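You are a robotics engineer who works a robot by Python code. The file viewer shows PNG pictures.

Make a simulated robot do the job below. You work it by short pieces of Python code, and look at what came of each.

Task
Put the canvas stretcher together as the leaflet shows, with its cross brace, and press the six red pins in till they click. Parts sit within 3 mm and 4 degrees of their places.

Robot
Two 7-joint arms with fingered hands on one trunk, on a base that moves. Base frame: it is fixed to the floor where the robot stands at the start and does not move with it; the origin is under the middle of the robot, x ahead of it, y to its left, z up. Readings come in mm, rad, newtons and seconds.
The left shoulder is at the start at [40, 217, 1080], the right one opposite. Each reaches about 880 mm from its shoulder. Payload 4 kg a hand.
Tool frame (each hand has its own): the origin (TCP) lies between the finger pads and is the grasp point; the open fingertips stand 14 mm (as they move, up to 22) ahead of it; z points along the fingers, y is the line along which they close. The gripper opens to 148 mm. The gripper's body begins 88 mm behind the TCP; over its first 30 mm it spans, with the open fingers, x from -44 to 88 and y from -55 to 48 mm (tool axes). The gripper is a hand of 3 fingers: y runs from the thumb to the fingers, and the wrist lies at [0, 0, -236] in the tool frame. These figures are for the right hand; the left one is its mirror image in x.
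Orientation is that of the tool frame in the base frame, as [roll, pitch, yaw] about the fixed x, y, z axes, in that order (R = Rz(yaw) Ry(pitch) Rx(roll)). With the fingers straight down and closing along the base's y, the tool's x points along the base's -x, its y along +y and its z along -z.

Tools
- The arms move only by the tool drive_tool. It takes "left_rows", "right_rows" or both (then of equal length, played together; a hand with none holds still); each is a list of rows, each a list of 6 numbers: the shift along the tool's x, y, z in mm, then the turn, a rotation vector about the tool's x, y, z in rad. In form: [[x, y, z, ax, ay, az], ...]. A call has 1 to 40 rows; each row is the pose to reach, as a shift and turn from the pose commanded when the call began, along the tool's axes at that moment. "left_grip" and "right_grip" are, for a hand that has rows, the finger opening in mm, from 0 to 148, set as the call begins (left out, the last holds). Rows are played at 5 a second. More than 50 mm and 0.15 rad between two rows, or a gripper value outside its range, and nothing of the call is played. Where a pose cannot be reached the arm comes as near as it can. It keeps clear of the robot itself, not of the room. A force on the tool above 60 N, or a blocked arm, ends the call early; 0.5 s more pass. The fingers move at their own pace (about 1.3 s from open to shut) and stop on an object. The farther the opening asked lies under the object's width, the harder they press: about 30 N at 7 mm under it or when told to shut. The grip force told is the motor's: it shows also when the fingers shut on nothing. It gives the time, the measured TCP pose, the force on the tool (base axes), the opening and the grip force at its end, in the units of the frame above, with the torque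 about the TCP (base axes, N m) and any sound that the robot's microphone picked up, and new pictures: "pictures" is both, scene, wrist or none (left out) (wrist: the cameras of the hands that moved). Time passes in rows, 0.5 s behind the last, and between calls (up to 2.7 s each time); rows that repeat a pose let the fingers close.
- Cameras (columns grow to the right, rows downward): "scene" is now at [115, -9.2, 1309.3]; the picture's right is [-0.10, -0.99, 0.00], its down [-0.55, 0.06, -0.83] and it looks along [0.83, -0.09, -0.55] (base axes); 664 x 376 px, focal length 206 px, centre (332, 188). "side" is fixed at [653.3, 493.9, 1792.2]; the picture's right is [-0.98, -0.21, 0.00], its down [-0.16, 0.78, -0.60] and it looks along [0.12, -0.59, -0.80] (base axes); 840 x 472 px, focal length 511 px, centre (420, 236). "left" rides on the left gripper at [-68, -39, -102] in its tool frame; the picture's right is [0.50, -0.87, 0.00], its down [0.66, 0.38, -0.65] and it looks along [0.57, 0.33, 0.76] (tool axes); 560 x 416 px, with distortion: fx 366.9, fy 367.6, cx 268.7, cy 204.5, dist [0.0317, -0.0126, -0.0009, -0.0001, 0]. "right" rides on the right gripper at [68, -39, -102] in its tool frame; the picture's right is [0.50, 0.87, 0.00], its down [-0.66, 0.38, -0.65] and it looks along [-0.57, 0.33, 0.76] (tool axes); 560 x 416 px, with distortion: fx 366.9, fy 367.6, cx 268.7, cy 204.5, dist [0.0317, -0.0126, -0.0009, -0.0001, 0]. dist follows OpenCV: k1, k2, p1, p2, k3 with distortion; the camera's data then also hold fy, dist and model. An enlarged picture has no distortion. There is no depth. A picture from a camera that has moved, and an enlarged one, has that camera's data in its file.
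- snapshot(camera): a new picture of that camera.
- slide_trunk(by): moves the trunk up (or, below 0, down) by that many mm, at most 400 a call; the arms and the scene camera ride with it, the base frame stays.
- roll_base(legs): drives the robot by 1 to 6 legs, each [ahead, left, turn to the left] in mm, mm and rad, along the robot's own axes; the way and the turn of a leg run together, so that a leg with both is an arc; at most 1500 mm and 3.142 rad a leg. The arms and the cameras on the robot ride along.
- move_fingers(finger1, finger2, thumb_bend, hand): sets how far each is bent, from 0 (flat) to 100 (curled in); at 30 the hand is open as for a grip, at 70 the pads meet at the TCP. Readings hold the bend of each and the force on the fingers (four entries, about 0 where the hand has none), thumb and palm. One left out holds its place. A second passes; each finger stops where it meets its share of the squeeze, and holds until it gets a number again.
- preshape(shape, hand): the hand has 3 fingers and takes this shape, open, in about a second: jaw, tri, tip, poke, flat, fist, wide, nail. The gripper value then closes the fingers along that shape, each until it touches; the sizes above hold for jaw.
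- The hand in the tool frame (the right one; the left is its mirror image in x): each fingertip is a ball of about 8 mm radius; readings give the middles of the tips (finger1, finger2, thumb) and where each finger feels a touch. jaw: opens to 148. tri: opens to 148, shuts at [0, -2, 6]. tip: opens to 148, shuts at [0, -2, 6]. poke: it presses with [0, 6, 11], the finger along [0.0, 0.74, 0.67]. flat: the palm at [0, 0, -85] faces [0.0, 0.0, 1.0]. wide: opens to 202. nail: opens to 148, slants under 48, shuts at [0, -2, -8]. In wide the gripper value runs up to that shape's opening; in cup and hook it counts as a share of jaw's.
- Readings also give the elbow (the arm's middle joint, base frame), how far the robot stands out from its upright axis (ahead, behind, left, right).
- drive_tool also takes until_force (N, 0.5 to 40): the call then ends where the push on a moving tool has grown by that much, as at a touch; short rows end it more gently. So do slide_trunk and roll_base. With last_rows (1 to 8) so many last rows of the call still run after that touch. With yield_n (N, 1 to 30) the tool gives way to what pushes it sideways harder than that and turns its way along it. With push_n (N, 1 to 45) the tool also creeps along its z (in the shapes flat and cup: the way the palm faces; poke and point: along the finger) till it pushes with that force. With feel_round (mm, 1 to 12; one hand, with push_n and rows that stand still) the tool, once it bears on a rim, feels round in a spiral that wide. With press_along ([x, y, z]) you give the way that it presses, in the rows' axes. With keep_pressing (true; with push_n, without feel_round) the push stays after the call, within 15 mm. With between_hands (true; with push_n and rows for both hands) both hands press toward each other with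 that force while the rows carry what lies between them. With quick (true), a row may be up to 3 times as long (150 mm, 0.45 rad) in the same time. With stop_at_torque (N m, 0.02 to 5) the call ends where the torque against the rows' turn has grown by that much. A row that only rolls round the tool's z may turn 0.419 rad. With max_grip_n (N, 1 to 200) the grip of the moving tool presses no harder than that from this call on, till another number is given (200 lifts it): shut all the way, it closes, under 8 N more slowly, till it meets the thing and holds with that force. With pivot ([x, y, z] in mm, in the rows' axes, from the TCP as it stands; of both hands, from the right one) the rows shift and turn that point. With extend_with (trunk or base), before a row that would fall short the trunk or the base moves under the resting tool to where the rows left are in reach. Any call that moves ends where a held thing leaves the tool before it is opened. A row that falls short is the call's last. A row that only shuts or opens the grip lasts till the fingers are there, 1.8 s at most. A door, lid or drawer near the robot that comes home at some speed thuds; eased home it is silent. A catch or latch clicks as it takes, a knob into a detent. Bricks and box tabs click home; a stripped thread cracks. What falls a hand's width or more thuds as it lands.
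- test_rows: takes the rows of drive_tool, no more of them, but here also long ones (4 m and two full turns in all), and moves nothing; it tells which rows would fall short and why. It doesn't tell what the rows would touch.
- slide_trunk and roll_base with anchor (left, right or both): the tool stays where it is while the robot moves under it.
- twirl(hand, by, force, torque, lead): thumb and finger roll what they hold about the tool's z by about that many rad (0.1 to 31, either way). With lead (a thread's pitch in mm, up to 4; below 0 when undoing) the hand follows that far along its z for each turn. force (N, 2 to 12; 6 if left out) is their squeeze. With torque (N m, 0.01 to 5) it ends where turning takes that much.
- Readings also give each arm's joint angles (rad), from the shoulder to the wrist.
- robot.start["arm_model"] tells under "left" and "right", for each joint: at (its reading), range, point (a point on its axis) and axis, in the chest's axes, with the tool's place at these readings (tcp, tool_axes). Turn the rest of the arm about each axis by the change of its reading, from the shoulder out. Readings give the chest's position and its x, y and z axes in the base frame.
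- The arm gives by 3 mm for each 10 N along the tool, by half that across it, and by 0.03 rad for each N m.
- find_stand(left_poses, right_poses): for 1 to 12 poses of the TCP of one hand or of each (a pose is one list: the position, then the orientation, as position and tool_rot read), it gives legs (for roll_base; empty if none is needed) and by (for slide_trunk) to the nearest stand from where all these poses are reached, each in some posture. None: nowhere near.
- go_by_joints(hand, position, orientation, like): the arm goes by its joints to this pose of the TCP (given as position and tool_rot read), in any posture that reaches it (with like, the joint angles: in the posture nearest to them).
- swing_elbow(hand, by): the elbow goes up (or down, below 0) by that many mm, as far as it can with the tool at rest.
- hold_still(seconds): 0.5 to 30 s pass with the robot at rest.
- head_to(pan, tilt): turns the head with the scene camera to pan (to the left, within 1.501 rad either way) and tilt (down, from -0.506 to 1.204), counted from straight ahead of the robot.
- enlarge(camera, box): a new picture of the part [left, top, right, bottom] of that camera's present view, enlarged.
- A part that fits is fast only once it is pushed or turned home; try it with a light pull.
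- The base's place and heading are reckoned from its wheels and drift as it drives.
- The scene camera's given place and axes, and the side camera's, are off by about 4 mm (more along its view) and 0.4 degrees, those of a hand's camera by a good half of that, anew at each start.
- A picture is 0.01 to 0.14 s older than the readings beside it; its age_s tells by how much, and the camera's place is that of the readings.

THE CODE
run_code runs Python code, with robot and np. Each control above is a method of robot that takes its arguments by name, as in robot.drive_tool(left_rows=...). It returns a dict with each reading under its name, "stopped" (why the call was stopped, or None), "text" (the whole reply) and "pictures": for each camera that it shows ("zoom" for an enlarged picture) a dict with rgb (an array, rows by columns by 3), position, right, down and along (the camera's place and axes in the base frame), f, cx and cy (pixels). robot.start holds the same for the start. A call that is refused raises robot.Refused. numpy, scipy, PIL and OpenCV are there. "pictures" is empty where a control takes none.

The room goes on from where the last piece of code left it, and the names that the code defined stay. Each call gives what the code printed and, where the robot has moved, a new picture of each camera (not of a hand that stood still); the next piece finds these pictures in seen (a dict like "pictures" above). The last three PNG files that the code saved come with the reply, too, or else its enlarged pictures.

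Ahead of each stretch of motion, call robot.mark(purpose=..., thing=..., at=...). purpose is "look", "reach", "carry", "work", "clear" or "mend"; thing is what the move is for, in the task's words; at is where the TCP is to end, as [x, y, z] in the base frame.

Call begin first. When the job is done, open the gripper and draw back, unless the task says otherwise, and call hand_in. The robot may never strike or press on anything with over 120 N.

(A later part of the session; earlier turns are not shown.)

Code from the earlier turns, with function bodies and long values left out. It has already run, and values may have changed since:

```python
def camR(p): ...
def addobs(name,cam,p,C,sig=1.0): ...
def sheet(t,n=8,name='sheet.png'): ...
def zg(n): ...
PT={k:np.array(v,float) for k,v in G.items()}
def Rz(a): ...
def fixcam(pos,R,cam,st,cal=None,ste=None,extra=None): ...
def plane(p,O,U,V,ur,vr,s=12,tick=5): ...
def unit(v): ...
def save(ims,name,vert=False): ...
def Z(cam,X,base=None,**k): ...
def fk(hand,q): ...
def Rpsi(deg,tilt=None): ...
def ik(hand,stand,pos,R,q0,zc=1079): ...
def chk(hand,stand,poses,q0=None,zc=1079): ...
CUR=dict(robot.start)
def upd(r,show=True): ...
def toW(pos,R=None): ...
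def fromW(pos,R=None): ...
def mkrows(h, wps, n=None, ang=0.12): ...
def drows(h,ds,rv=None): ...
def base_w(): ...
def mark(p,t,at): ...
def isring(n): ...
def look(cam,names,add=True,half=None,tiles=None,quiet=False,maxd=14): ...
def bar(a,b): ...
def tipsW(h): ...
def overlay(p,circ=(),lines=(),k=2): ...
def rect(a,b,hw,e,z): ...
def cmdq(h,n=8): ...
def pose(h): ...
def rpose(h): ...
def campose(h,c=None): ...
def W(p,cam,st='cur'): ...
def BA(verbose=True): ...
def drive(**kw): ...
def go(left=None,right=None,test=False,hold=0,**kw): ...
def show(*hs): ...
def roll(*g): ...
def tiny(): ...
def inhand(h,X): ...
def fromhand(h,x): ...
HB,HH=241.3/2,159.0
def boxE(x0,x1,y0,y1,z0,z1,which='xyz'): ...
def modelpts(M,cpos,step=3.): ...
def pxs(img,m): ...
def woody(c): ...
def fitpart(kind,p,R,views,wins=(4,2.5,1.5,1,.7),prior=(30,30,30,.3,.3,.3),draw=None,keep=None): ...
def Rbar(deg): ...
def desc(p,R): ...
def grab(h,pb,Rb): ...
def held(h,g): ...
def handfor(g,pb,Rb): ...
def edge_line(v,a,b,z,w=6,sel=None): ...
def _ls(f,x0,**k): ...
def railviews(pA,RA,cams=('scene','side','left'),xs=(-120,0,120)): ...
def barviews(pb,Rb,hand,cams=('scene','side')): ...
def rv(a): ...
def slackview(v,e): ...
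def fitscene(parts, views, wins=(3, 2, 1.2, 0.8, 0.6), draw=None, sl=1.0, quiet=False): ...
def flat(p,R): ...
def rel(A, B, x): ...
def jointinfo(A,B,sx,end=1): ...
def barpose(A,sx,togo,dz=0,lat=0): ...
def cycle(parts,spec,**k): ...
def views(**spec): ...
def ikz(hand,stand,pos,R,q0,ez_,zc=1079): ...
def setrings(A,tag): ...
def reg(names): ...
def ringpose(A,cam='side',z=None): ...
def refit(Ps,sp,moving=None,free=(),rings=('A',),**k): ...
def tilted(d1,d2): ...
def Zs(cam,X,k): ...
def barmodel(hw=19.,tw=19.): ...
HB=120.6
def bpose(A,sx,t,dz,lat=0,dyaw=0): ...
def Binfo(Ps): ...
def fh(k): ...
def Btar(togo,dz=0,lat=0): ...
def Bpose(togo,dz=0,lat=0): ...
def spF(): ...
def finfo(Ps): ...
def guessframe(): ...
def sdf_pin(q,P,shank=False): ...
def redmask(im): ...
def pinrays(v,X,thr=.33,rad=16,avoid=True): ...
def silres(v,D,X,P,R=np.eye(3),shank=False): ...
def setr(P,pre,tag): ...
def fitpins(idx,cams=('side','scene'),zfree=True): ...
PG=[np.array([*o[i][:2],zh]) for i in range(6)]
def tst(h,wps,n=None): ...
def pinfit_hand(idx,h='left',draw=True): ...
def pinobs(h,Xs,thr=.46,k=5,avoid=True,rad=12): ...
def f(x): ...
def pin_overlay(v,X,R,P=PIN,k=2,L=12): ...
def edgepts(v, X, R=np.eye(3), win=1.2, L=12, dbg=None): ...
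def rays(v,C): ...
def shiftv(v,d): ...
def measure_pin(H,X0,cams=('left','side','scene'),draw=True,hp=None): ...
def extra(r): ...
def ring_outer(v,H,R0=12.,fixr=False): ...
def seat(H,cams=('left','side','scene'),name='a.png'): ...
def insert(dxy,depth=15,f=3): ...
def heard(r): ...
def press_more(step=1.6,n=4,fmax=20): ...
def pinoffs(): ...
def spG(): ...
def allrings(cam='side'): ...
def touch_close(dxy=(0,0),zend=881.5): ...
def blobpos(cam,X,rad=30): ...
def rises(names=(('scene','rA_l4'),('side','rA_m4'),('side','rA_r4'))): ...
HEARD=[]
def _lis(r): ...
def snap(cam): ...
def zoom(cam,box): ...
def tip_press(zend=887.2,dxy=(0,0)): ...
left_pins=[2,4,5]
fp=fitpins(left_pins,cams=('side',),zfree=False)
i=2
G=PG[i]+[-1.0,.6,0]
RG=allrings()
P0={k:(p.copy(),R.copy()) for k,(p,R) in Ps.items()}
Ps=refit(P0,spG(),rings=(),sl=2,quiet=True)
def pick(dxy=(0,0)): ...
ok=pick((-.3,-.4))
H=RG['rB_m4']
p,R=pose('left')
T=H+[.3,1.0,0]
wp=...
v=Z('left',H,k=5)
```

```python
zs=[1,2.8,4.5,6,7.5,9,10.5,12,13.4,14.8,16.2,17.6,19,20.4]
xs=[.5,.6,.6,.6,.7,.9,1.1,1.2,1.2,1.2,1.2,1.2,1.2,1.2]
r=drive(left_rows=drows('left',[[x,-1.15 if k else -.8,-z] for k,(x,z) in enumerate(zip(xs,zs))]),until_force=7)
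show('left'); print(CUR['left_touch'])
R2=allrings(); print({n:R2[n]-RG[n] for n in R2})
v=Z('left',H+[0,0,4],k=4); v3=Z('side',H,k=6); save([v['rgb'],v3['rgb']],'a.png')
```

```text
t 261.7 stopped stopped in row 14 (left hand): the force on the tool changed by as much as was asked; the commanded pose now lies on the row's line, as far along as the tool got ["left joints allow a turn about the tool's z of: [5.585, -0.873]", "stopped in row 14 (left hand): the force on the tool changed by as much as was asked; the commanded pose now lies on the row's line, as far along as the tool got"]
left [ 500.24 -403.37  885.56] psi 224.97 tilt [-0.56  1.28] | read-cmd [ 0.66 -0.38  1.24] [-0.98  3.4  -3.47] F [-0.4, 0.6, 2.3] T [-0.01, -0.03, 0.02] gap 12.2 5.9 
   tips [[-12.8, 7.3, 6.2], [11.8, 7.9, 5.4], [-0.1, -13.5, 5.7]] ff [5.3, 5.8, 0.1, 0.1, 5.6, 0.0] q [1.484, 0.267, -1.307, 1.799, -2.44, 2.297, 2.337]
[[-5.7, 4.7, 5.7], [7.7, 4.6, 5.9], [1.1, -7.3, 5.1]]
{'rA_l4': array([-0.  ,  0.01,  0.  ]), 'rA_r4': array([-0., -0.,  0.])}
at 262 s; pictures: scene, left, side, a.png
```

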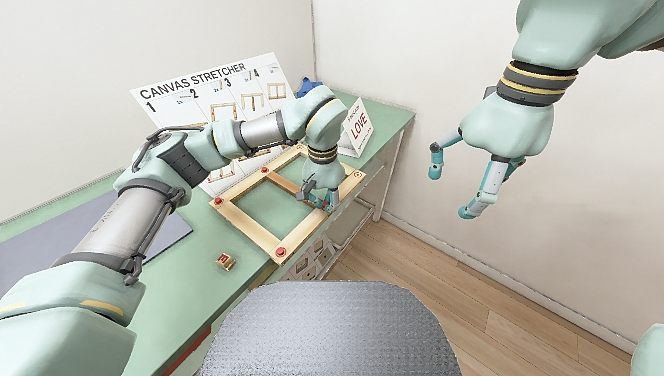

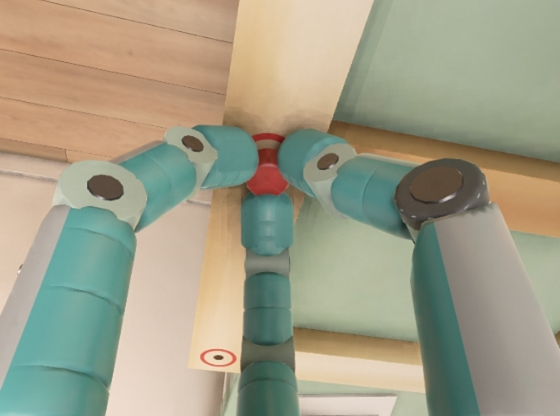

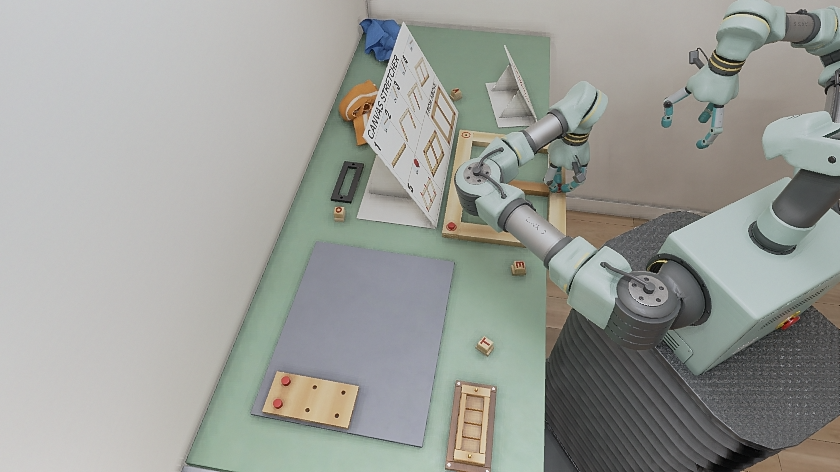

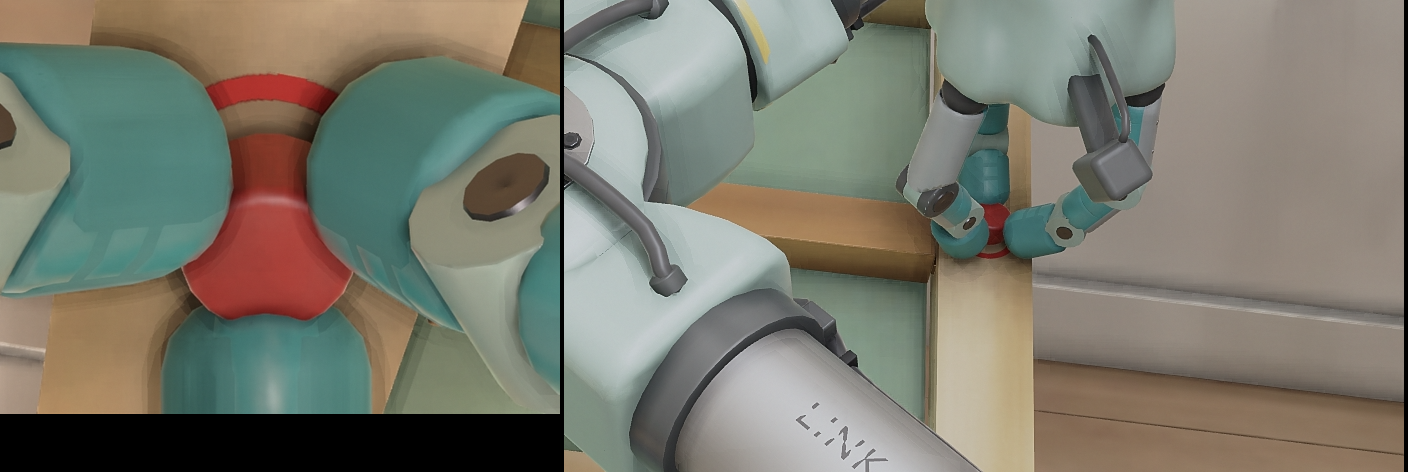

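```python
mark('work','red pin',H+[0,0,23])
def finish_pin(H,zend=887.2,dxy=(0,0),watch=(('scene','rA_l4'),('scene','rA_m4'))):
    z0=rises(watch); HEARD.clear(); p=pose('left')[0]; up=902.5-p[2]
    r=drive(left_rows=drows('left',[[0,0,up*f] for f in (.05,.3,.7,1)]),left_grip=20)
    zs=[902,899,896,893.5,891,889,zend]
    r=drive(left_rows=drows('left',[[*dxy,z-902.5] for z in zs]),left_grip=0,max_grip_n=20); got=bool(heard(r))
    print(pose('left')[0],rpose('left')[0][2],CUR['left_ft_force'],heard(r),'rise',rises(watch)-z0)
    for k in range(3):
        if got or HEARD or r['stopped'] or CUR['left_ft_force'][2]>15 or np.nanmax(rises(watch)-z0)>3: break
        r=drive(left_rows=drows('left',[[0,0,-1.3]])); got=bool(heard(r))
        print(pose('left')[0],rpose('left')[0][2],CUR['left_ft_force'],heard(r),'rise',rises(watch)-z0)
    return got
got=finish_pin(H)
R3=allrings('scene'); print('scene',{n:R3[n]-RG[n] for n in R3})
v=Z('left',H+[0,0,4],k=4); v3=Z('side',H,k=6); save([v['rgb'],v3['rgb']],'a.png')
```

```text
t 263.6 stopped None ["left joints allow a turn about the tool's z of: [5.585, -0.873]"]
t 266.1 stopped None ["left joints allow a turn about the tool's z of: [5.585, -0.873]", 'heard: snap']
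[ 500.24 -403.37  887.2 ] 893.1 [0.0, -1.0, 10.0] ['heard: snap'] rise [ 0.01 -0.05]
scene {'rA_l4': array([0.26, 0.05, 0.  ]), 'rA_m4': array([ 0.28, -0.01,  0.  ]), 'rA_r4': array([ 0.27, -0.07,  0.  ]), 'rB_l4': array([0.27, 0.17, 0.  ]), 'rB_m4': array([0.19, 0.06, 0.  ]), 'rB_r4': array([0.09, 0.13, 0.  ])}
at 266 s; pictures: scene, left, side, a.png
```

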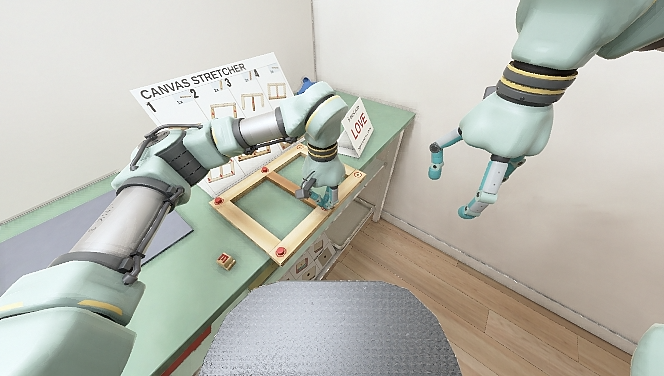

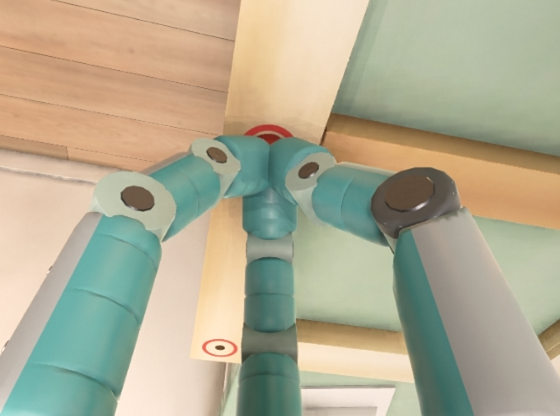

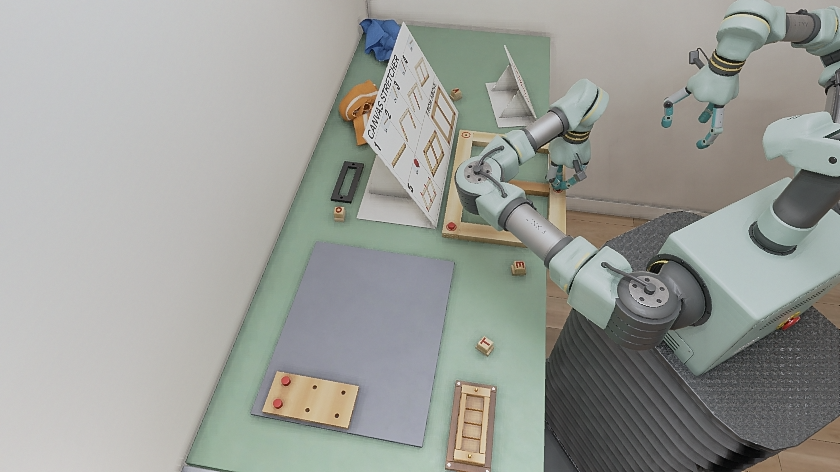

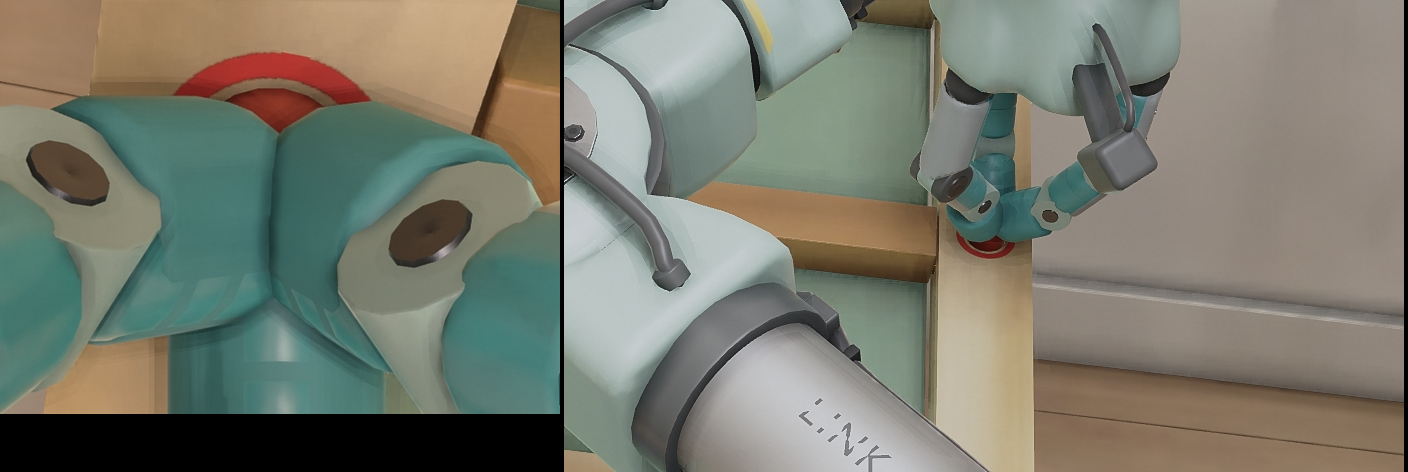

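```python
left_pins=[4,5]
fp=fitpins(left_pins,cams=('side',),zfree=False); print({i:fp[i]-PG[i] for i in fp})
i=5; G=fp[i]+[-1.0,.4,0]; p,R=pose('left')
mark('reach','red pin',G+[0,0,15])
r=go(left=[(p+[0,0,12],None,6),(p+[10,16,32],None,20),((670,-170,938),Rpsi(230),46),((860,60,940),Rpsi(238),46),(G+[-11,-13,52],Rpsi(240),40),(G+[0,0,40],Rpsi(240),16),(G+[0,0,34],Rpsi(240),8)])
show('left'); po=pinoffs()
_=seat(RG['rB_m4'],cams=('side','scene'))
def remeasure():
    global RG,Ps
    RG=allrings(); print({n:RG[n]-PT[n] for n in RG}); P0={}
    for k in 'AB':
        a=RG['r%s_l4'%k]-RG['r%s_r4'%k]; P0[k]=(sum(RG['r%s_%s4'%(k,s)] for s in 'lmr')/3-[0,0,8.9],Rz(np.arctan2(a[1],a[0])))
    for k,sx in(('L',HH),('M',0),('R',-HH)):
        a_=P0['A'][0]+P0['A'][1][:,0]*sx; b_=P0['B'][0]+P0['B'][1][:,0]*sx; d=a_-b_; P0[k]=((a_+b_)/2,Rz(np.arctan2(d[1],d[0])))
    Ps=refit(P0,spG(),rings=(),sl=2,quiet=True); finfo(Ps)
remeasure()
vs=[Z('side',PT[n]+d,k=6) for n,d in (('rA_m4',[-60,-70,0]),('rB_m4',[40,-70,0]))]
save([v['rgb'] for v in vs],'b.png')
```

```text
{4: array([-0.07, -0.07,  0.  ]), 5: array([-0.08, -0.02,  0.  ])}
t 272.7 stopped None ["left joints allow a turn about the tool's z of: [3.491, -2.443]"]
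left [971.79 193.44 904.22] psi 240.00 tilt [ 0. -0.] | read-cmd [ 1.07 -2.06 -3.02] [ 0.62  4.26 -0.87] F [0.6, -0.6, 0.0] T [-0.03, -0.01, 0.0] gap 0.0 19.9 
   tips [[-5.2, 2.8, 5.7], [4.8, 3.5, 5.7], [0.1, -6.6, 5.2]] ff [0.0, 0.0, 0.0, 0.0, 0.0, 0.1] q [1.468, 1.543, -1.204, 0.962, -2.524, 2.236, 0.531]
4 [-2.33  1.3 ] rel TCP [-2.32 43.89] 0.26965221782900917
5 [-2.57  0.83] rel TCP [-1.48  0.45] 0.11123616972883683
side ring [0.04 0.16 0.  ] r 11.84 e 0.08 n 70 head above rail -0.73 124
scene ring [0.18 0.13 0.  ] r 11.79 e 0.08 n 69 head above rail -0.57 122
{'rA_l4': array([-0.59,  0.09,  0.  ]), 'rA_m4': array([-0.34,  0.06,  0.  ]), 'rA_r4': array([-0.13,  0.15,  0.  ]), 'rB_l4': array([-0.4 ,  0.14,  0.  ]), 'rB_m4': array([-0.73,  0.11,  0.  ]), 'rB_r4': array([-1.03,  0.16,  0.  ])}
  L front: along -0.35  to go -0.00  tenon above slot -0.15 (tip -0.12)
  M front: along -0.58  to go 0.34  tenon above slot -0.20 (tip -0.16)
  R front: along 0.48  to go 1.52  tenon above slot 0.31 (tip 0.33)
  B in A [  0.8  241.95  -0.33] yaw -0.17
  joint: along rail 0.43  to go 0.28  height -0.31 | square err -0.01 deg, roll -0.07, pitch 0.03
  joint: along rail 0.26  to go 0.41  height -0.48 | square err 0.01 deg, roll -0.06, pitch 0.01
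  joint: along rail 0.85  to go -0.30  height 0.10 | square err -0.10 deg, roll -0.23, pitch 0.03
at 273 s; pictures: scene, left, side, a.png, b.png
```

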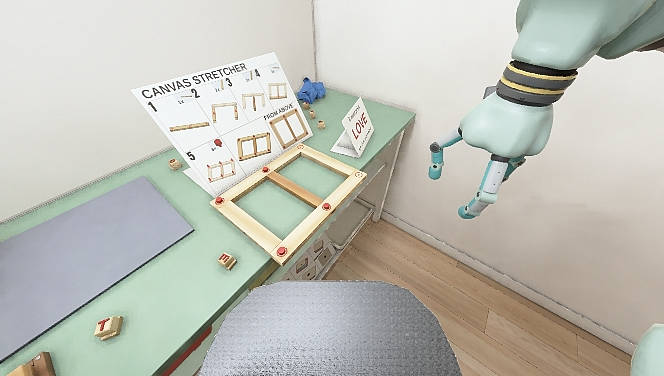

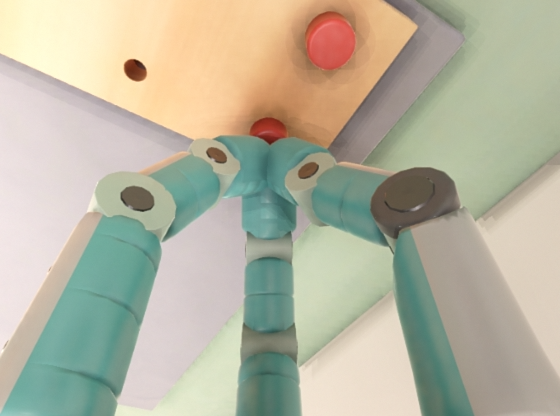

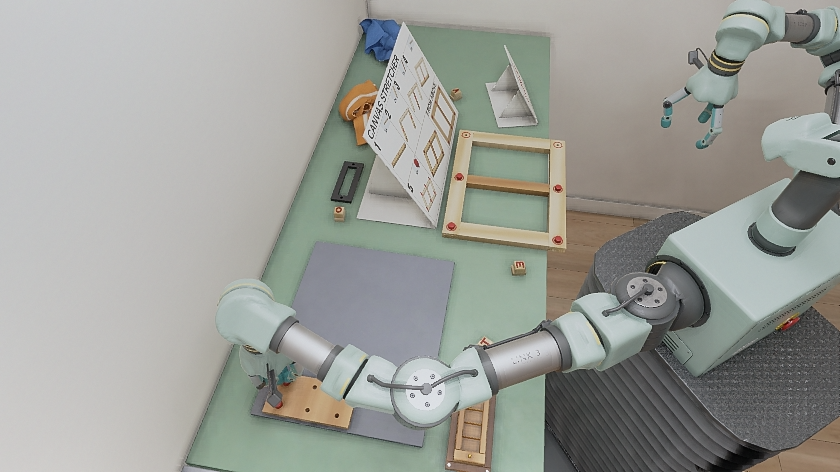

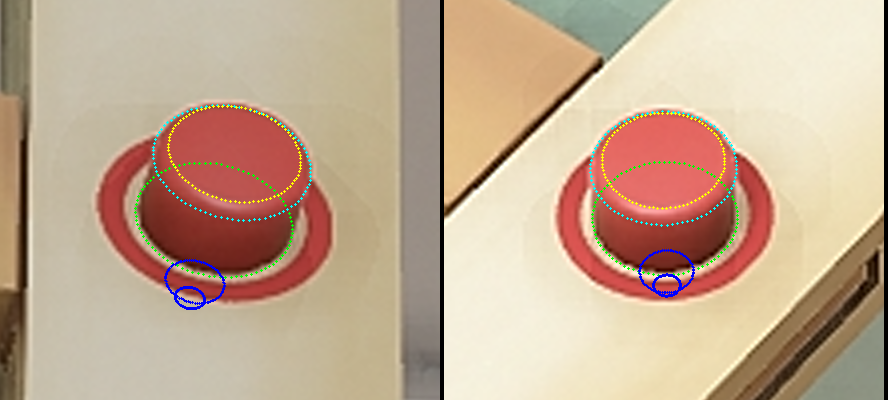

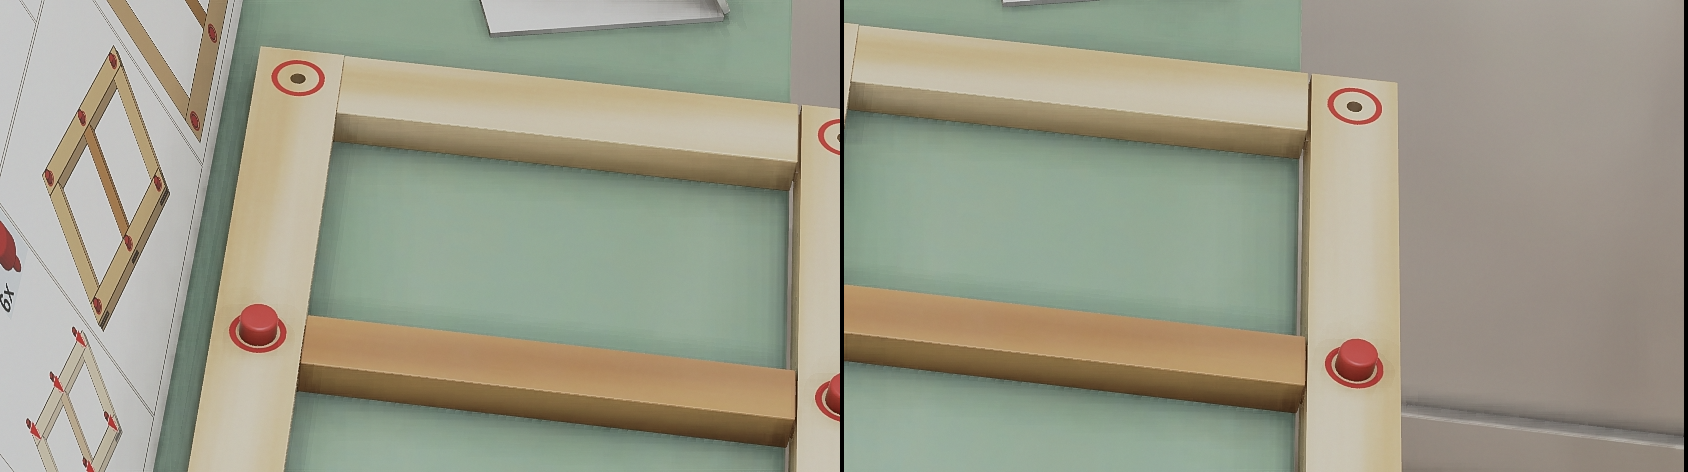

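```python
ok=pick((0,.3)); print(ok)
v=Z('left',PG[i]+[0,0,5],k=4); save([v['rgb']],'a.png')
```

```text
t 275.6 stopped stopped in row 9 (left hand): the force on the tool changed by as much as was asked; the commanded pose now lies on the row's line, as far along as the tool got ["left joints allow a turn about the tool's z of: [3.491, -2.269]", "stopped in row 9 (left hand): the force on the tool changed by as much as was asked; the commanded pose now lies on the row's line, as far along as the tool got"]
left [972.77 192.87 885.7 ] psi 239.91 tilt [ 2.08 -1.35] | read-cmd [-0.94  0.19  0.1 ] [0.98 4.61 0.62] F [-0.5, -0.1, -0.4] T [0.03, -0.02, 0.01] gap 30.0 0.1 
   tips [[-19.6, 10.5, 5.4], [18.8, 12.2, 6.4], [-0.1, -23.0, 5.7]] ff [0.0, 0.3, 0.0, 0.0, 0.0, 0.1] q [1.414, 1.555, -1.225, 0.97, -2.416, 2.136, 0.597]
4 [-1.69 -0.36] rel TCP [-2.66 42.8 ] 0.25535626454519683
5 [-1.74 -0.65] rel TCP [-1.63 -0.46] 0.15346161424551927
shift [-0.  0.]
t 277.2 stopped None ["left joints allow a turn about the tool's z of: [3.491, -2.269]"]
left [972.77 192.87 885.5 ] psi 239.91 tilt [ 2.08 -1.35] | read-cmd [0.36 0.31 0.4 ] [1.98 6.34 0.62] F [-0.5, -0.1, 0.0] T [-0.01, 0.01, 0.0] gap 14.4 6.4 
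   tips [[-11.9, 6.8, 5.1], [12.2, 5.9, 5.3], [-0.6, -13.9, 5.0]] ff [5.1, 5.1, 0.0, 0.0, 4.6, 0.1] q [1.412, 1.555, -1.227, 0.97, -2.414, 2.135, 0.597]
[[-6.8, 3.6, 7.0], [7.1, 2.5, 5.6], [0.9, -7.7, 5.3]]
True
at 277 s; pictures: scene, left, side, a.png
```

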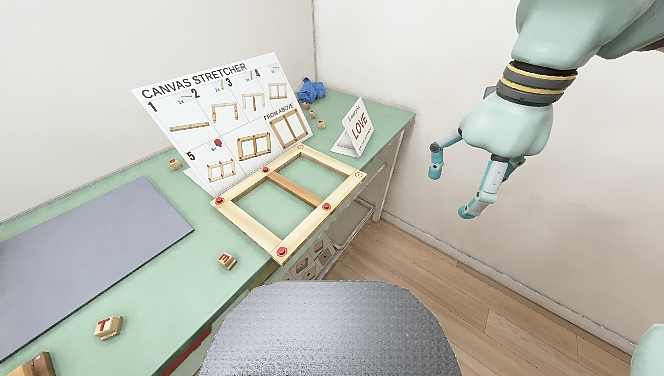

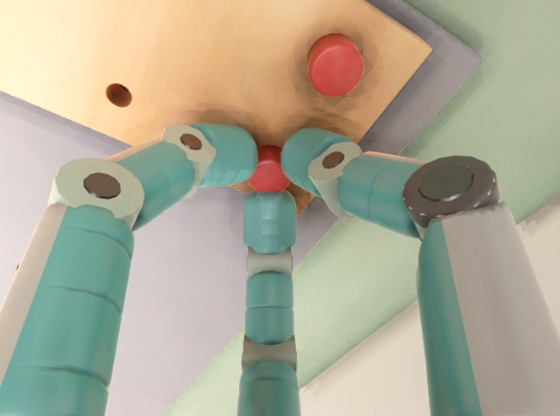

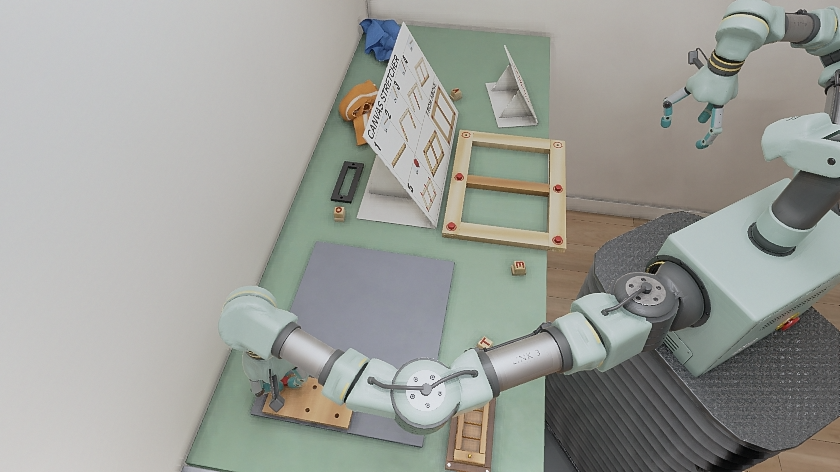

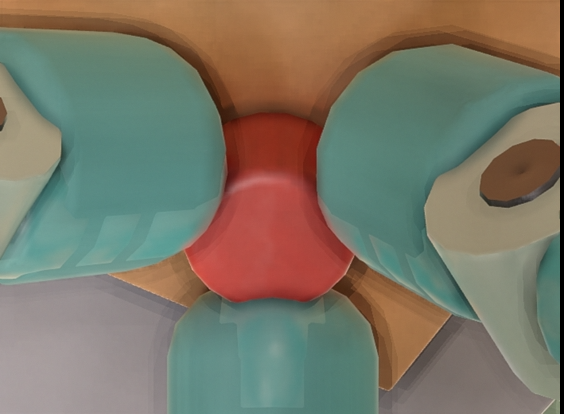

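```python
H=RG['rB_r4']; p,R=pose('left')
mark('carry','red pin',H+[0,0,15])
T=H+[.6,.6,0]
wp=[(p+[0,0,17],None,7),(p+[-7,-8,40],Rpsi(240),18),((850,50,942),Rpsi(238),44),((680,-210,944),Rpsi(230),46),(T+[10,19,56],Rpsi(225),40),(T+[0,0,39],Rpsi(225),12),(T+[0,0,30.5],Rpsi(225),6)]
r=go(left=wp)
show('left'); print(CUR['left_touch'],CUR['left_elbow'])
X1,VV=measure_pin(H,H+[0,0,16])
v=Z('left',H,k=6); save([v['rgb']],'b.png')
```

```text
t 285.1 stopped None ["left joints allow a turn about the tool's z of: [5.061, -1.222]"]
left [ 508.09 -561.87  899.25] psi 225.00 tilt [ 0. -0.] | read-cmd [ 0.4  -0.36  2.65] [-1.13 -0.29  0.92] F [-0.6, -0.3, -0.1] T [0.03, -0.01, 0.0] gap 14.4 6.0 
   tips [[-11.9, 6.8, 5.1], [12.3, 6.0, 5.0], [-0.6, -13.9, 5.0]] ff [4.1, 4.8, 0.0, 0.0, 4.4, 0.1] q [1.611, -0.131, -1.388, 0.878, -2.4, 2.143, 1.929]
[[-5.7, 3.7, 5.3], [7.7, 3.5, 5.2], [1.5, -8.3, 4.5]] [571.2, -290.9, 1100.5]
left ring (array([ 505.74, -562.36,  868.75]), np.float64(10.565291597891566), np.float64(0.01589353428380491), 43) hole (array([ 505.76, -562.06,  868.75]), np.float64(3.417106420129583), np.float64(0.04167122397174827), 72)
side ring None hole None
scene ring (array([ 507.6 , -562.62,  868.75]), np.float64(10.652823957137514), np.float64(0.027636341393373343), 85) hole None
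('left', 'scene') [43, 23] [ 1.98  1.17 17.93] 0.16717971783441696
('left', 'scene') [43, 23] [ 1.98  1.17 17.93] 0.16717971783441696
at 285 s; pictures: scene, left, side, a.png, b.png
```

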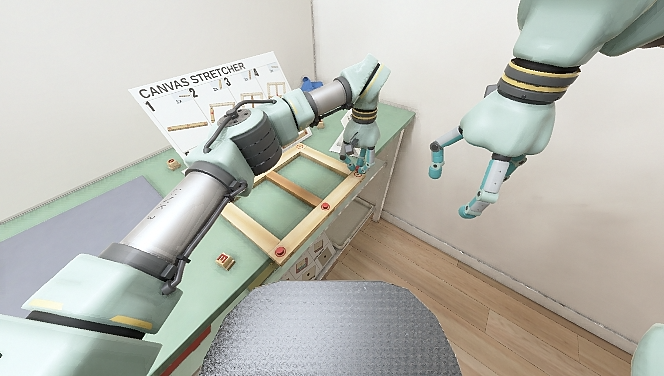

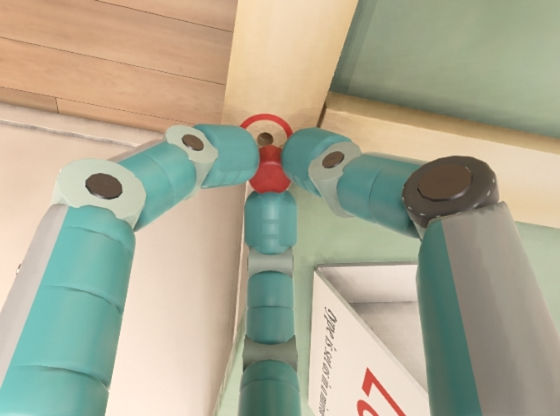

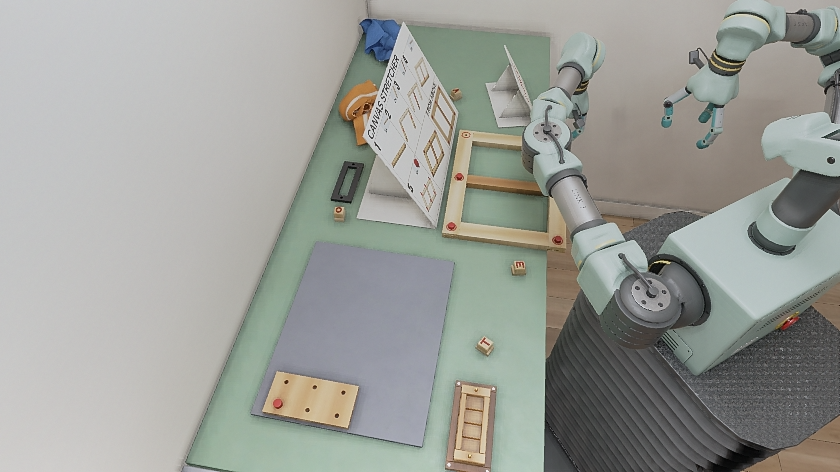

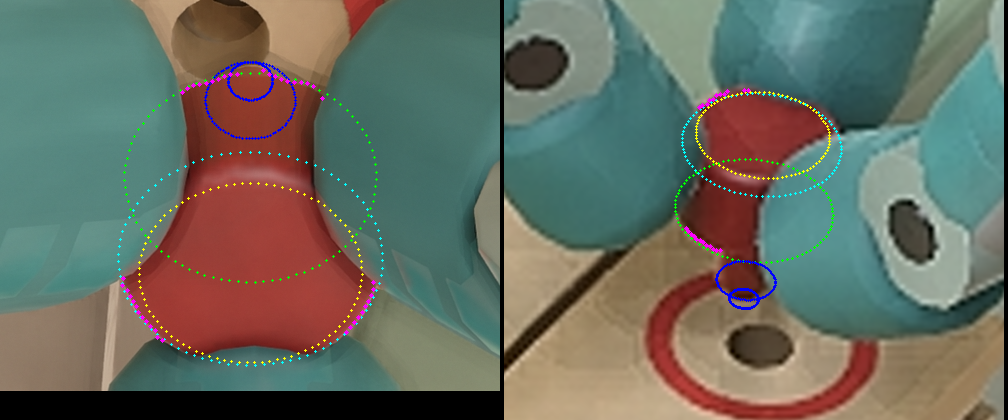

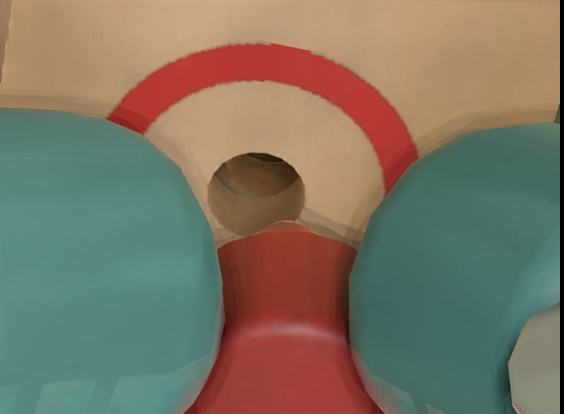

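```python
r=drive(left_rows=drows('left',[[-1,-.6,-1.5],[-1.5,-.9,-3.4],[-1.5,-.9,-4.4]]))
show('left')
X1,VV=measure_pin(H,H+[.5,0,13.5],cams=('left','scene'))
v=Z('left',H,k=6); save([v['rgb']],'b.png')
```

```text
t 285.9 stopped None ["left joints allow a turn about the tool's z of: [5.061, -1.222]"]
left [ 506.59 -562.77  894.85] psi 225.00 tilt [ 0. -0.] | read-cmd [0.21 0.11 1.95] [-1.13 -0.29  0.92] F [-0.4, 0.2, -0.8] T [0.0, 0.0, -0.01] gap 13.9 5.8 
   tips [[-11.9, 6.8, 5.1], [12.3, 6.0, 5.0], [-0.6, -13.9, 5.0]] ff [4.2, 4.9, 0.0, 0.1, 4.5, 0.0] q [1.604, -0.131, -1.388, 0.883, -2.402, 2.136, 1.937]
left ring (array([ 505.73, -562.76,  868.75]), np.float64(10.478827220734237), np.float64(0.018885467082778717), 37) hole (array([ 505.74, -562.45,  868.75]), np.float64(3.355482206891185), np.float64(0.0972214272481402), 72)
scene ring (array([ 507.69, -562.54,  868.75]), np.float64(10.643533427200156), np.float64(0.021159634270849104), 72) hole None
('left', 'scene') [34, 13] [ 0.55  1.06 13.68] 0.1963268684482233
('left', 'scene') [34, 13] [ 0.55  1.06 13.68] 0.1963268684482233
at 286 s; pictures: scene, left, side, a.png, b.png
```

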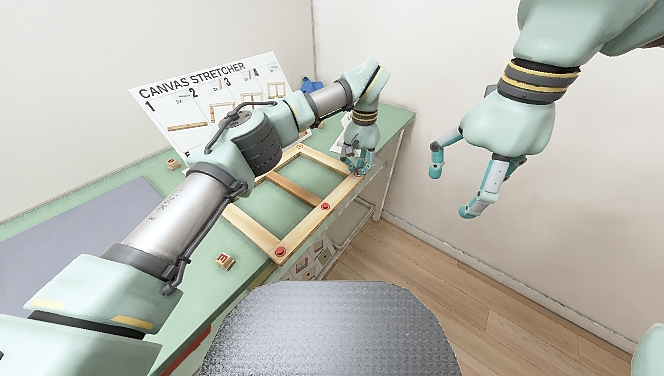

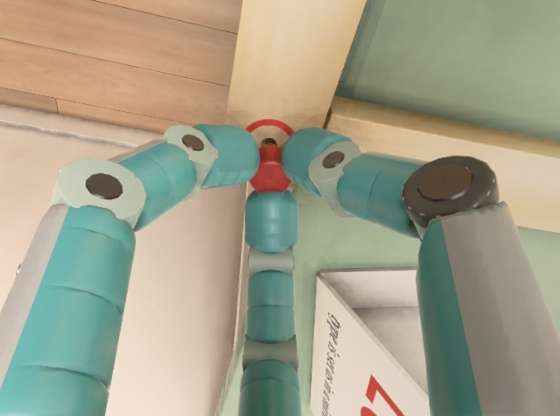

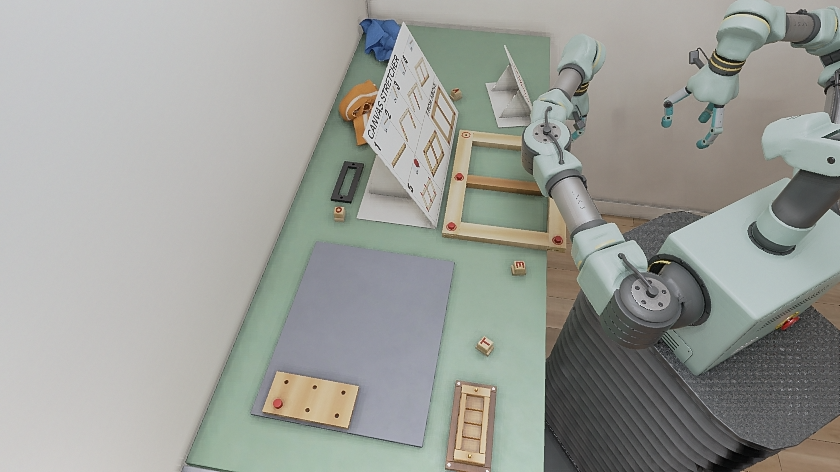

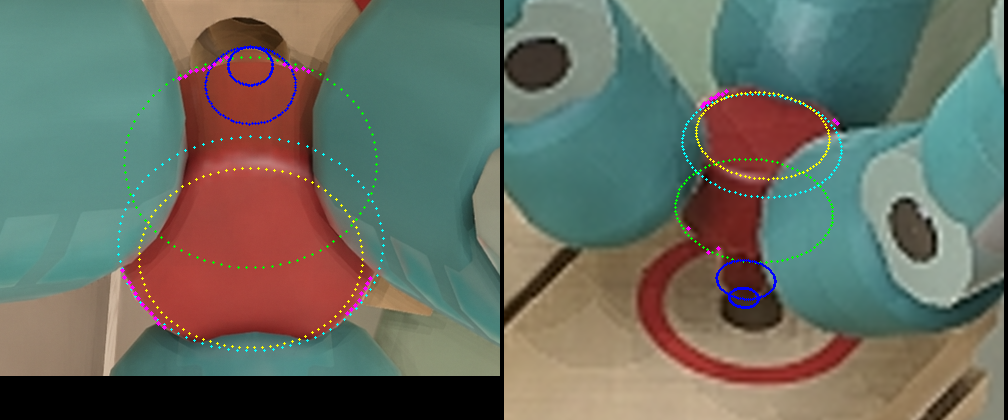

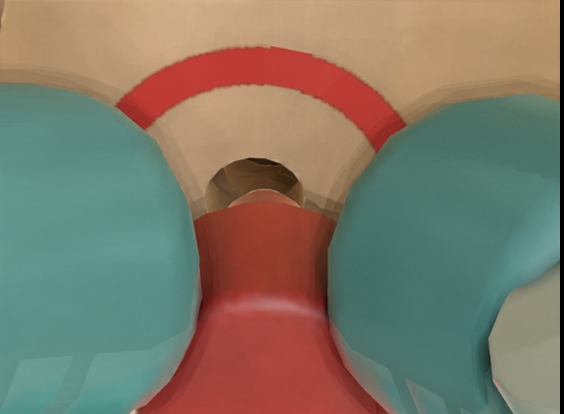

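```python
zs=[1,2.4,3.8,5,6,7,8.2,9.6,11,12.4,13.8,15.2,16.6,17.8]
xs=[-.1,-.1,.1,.6,1.1,1.3,1.3,1.3,1.3,1.3,1.3,1.3,1.3,1.3]
r=drive(left_rows=drows('left',[[x,-.75,-z] for k,(x,z) in enumerate(zip(xs,zs))]),until_force=7)
show('left'); print(CUR['left_touch'])
R3=allrings('scene'); print('scene',{n:R3[n]-RG[n] for n in R3})
v=Z('left',H+[0,0,4],k=4); v3=Z('scene',H,k=6); save([v['rgb'],v3['rgb']],'a.png')
```

```text
t 289.1 stopped stopped in row 14 (left hand): the force on the tool changed by as much as was asked; the commanded pose now lies on the row's line, as far along as the tool got ["left joints allow a turn about the tool's z of: [5.061, -1.222]", "stopped in row 14 (left hand): the force on the tool changed by as much as was asked; the commanded pose now lies on the row's line, as far along as the tool got"]
left [ 507.47 -563.18  885.28] psi 224.99 tilt [-3.17 -0.11] | read-cmd [0.14 0.23 0.22] [-1.01 -3.46  1.08] F [-0.5, 0.5, 0.7] T [0.02, -0.02, -0.01] gap 14.0 6.1 
   tips [[-12.0, 4.5, 4.4], [11.3, 5.9, 4.5], [-0.6, -13.9, 5.0]] ff [4.1, 5.1, 0.0, 0.1, 4.5, 0.0] q [1.585, -0.129, -1.391, 0.885, -2.403, 2.117, 1.948]
[[-7.3, 4.6, 4.1], [6.9, 3.4, 5.1], [0.7, -8.1, 5.4]]
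scene {'rA_r4': array([ 0.19, -0.01,  0.  ]), 'rB_l4': array([0.25, 0.09, 0.  ]), 'rB_m4': array([0.22, 0.07, 0.  ]), 'rB_r4': array([ 0.16, -0.41,  0.  ])}
at 289 s; pictures: scene, left, side, a.png
```

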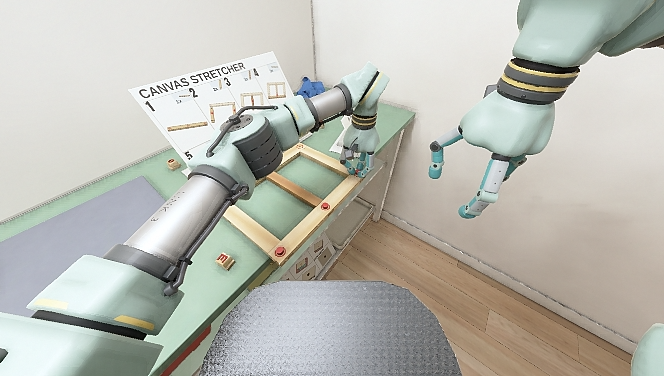

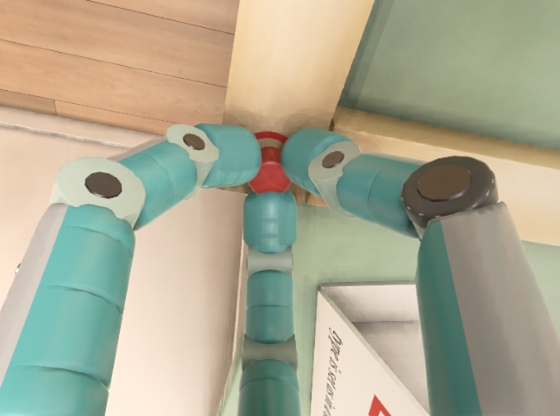

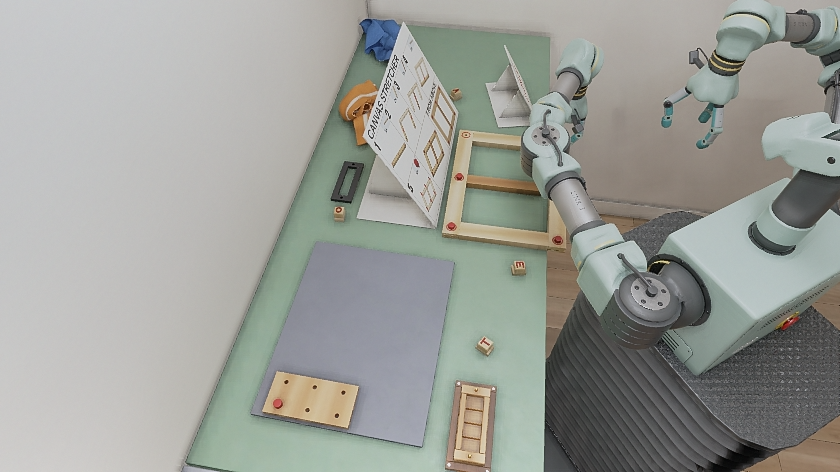

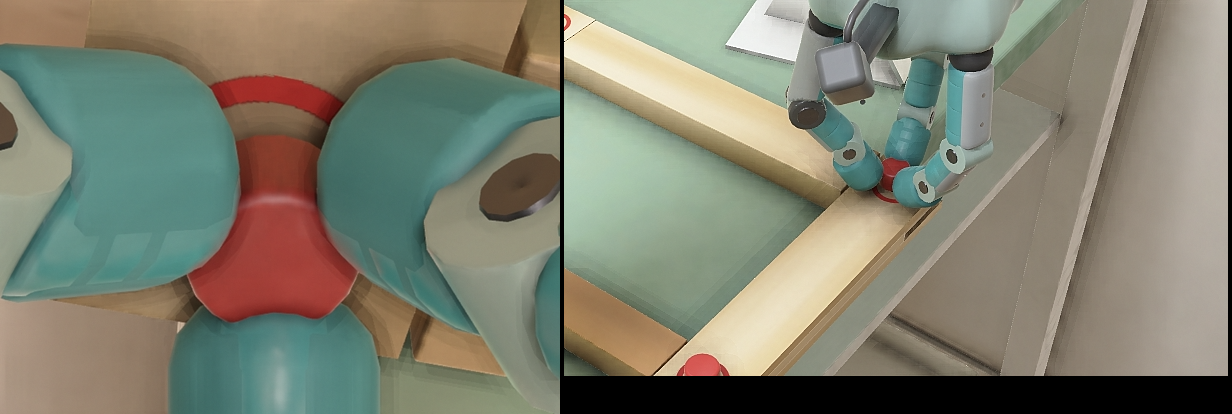

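```python
mark('work','red pin',H+[0,0,23])
got=finish_pin(H,dxy=(-.5,0),watch=(('side','rA_r4'),('side','rA_m4')))
R3=allrings('scene'); print('scene',{n:R3[n]-RG[n] for n in R3})
v=Z('left',H+[0,0,4],k=4); v3=Z('scene',H,k=6); save([v['rgb'],v3['rgb']],'a.png')
```

```text
t 291.0 stopped None ["left joints allow a turn about the tool's z of: [5.061, -1.222]"]
t 293.5 stopped None ["left joints allow a turn about the tool's z of: [5.061, -1.222]"]
[ 506.97 -563.18  887.2 ] 896.4 [1.7, -2.2, 16.6] [] rise [3.45 1.83]
scene {'rA_r4': array([ 4.28, -3.63,  0.  ]), 'rB_l4': array([0.17, 0.25, 0.  ]), 'rB_m4': array([-0.12,  0.35,  0.  ]), 'rB_r4': array([-0.53,  0.62,  0.  ])}
at 293 s; pictures: scene, left, side, a.png
```

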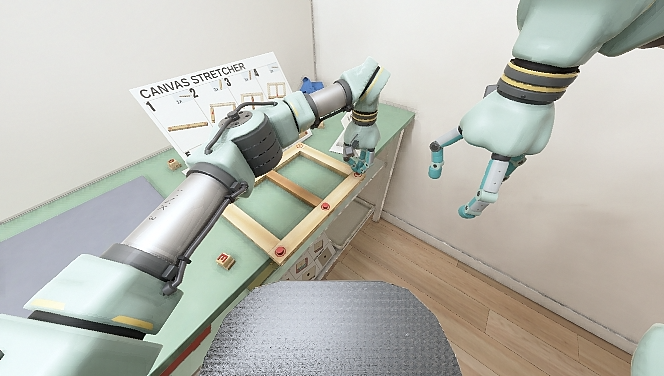

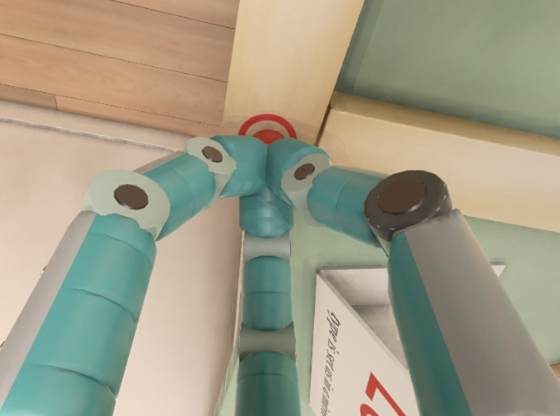

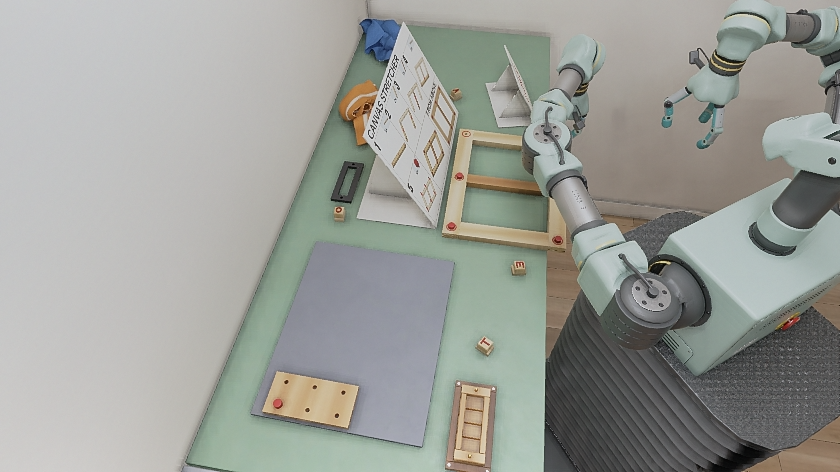

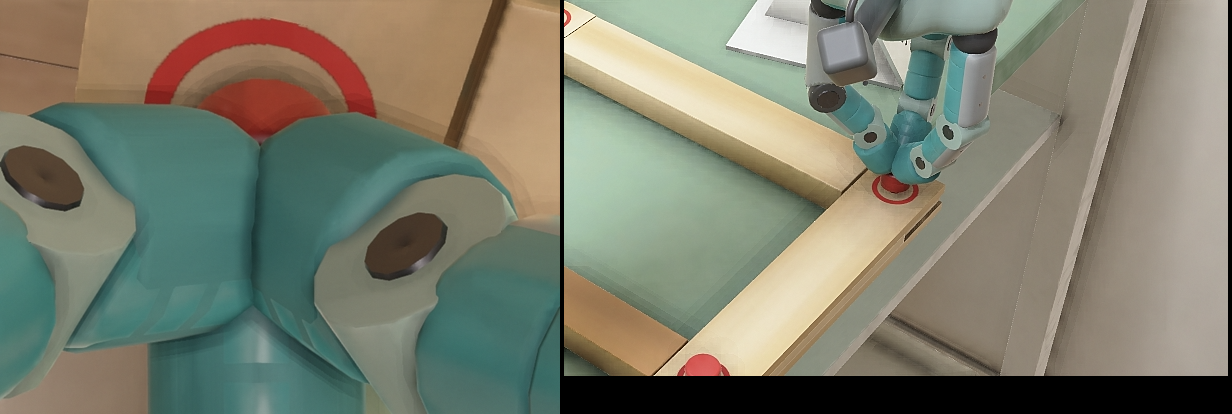

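```python
mark('mend','red pin',H+[2,0,24])
wt=(('side','rA_r4'),('side','rA_m4')); zb=rises(wt)-np.array([3.45,1.83])
def stat():
    R3=allrings('scene')
    print(pose('left')[0],rpose('left')[0][2],CUR['left_ft_force'],heard(r),'rise',rises(wt)-zb,{n:np.round((R3[n]-RG[n])[:2],2).tolist() for n in R3})
r=drive(left_rows=drows('left',[[.8,-.6,2.5],[2.2,-1.3,4],[3.3,-1.6,4]]))
stat()
v=Z('left',H+[0,0,4],k=4); v3=Z('scene',H,k=6); save([v['rgb'],v3['rgb']],'a.png')
```

```text
t 294.4 stopped None ["left joints allow a turn about the tool's z of: [5.061, -1.222]"]
[ 510.27 -564.78  891.2 ] 896.4 [-1.9, 0.3, 10.9] [] rise [-0.    0.03] {'rA_r4': [0.21, -0.16], 'rB_l4': [0.22, 0.13], 'rB_m4': [0.24, 0.1], 'rB_r4': [0.26, 0.15]}
at 294 s; pictures: scene, side, a.png
```

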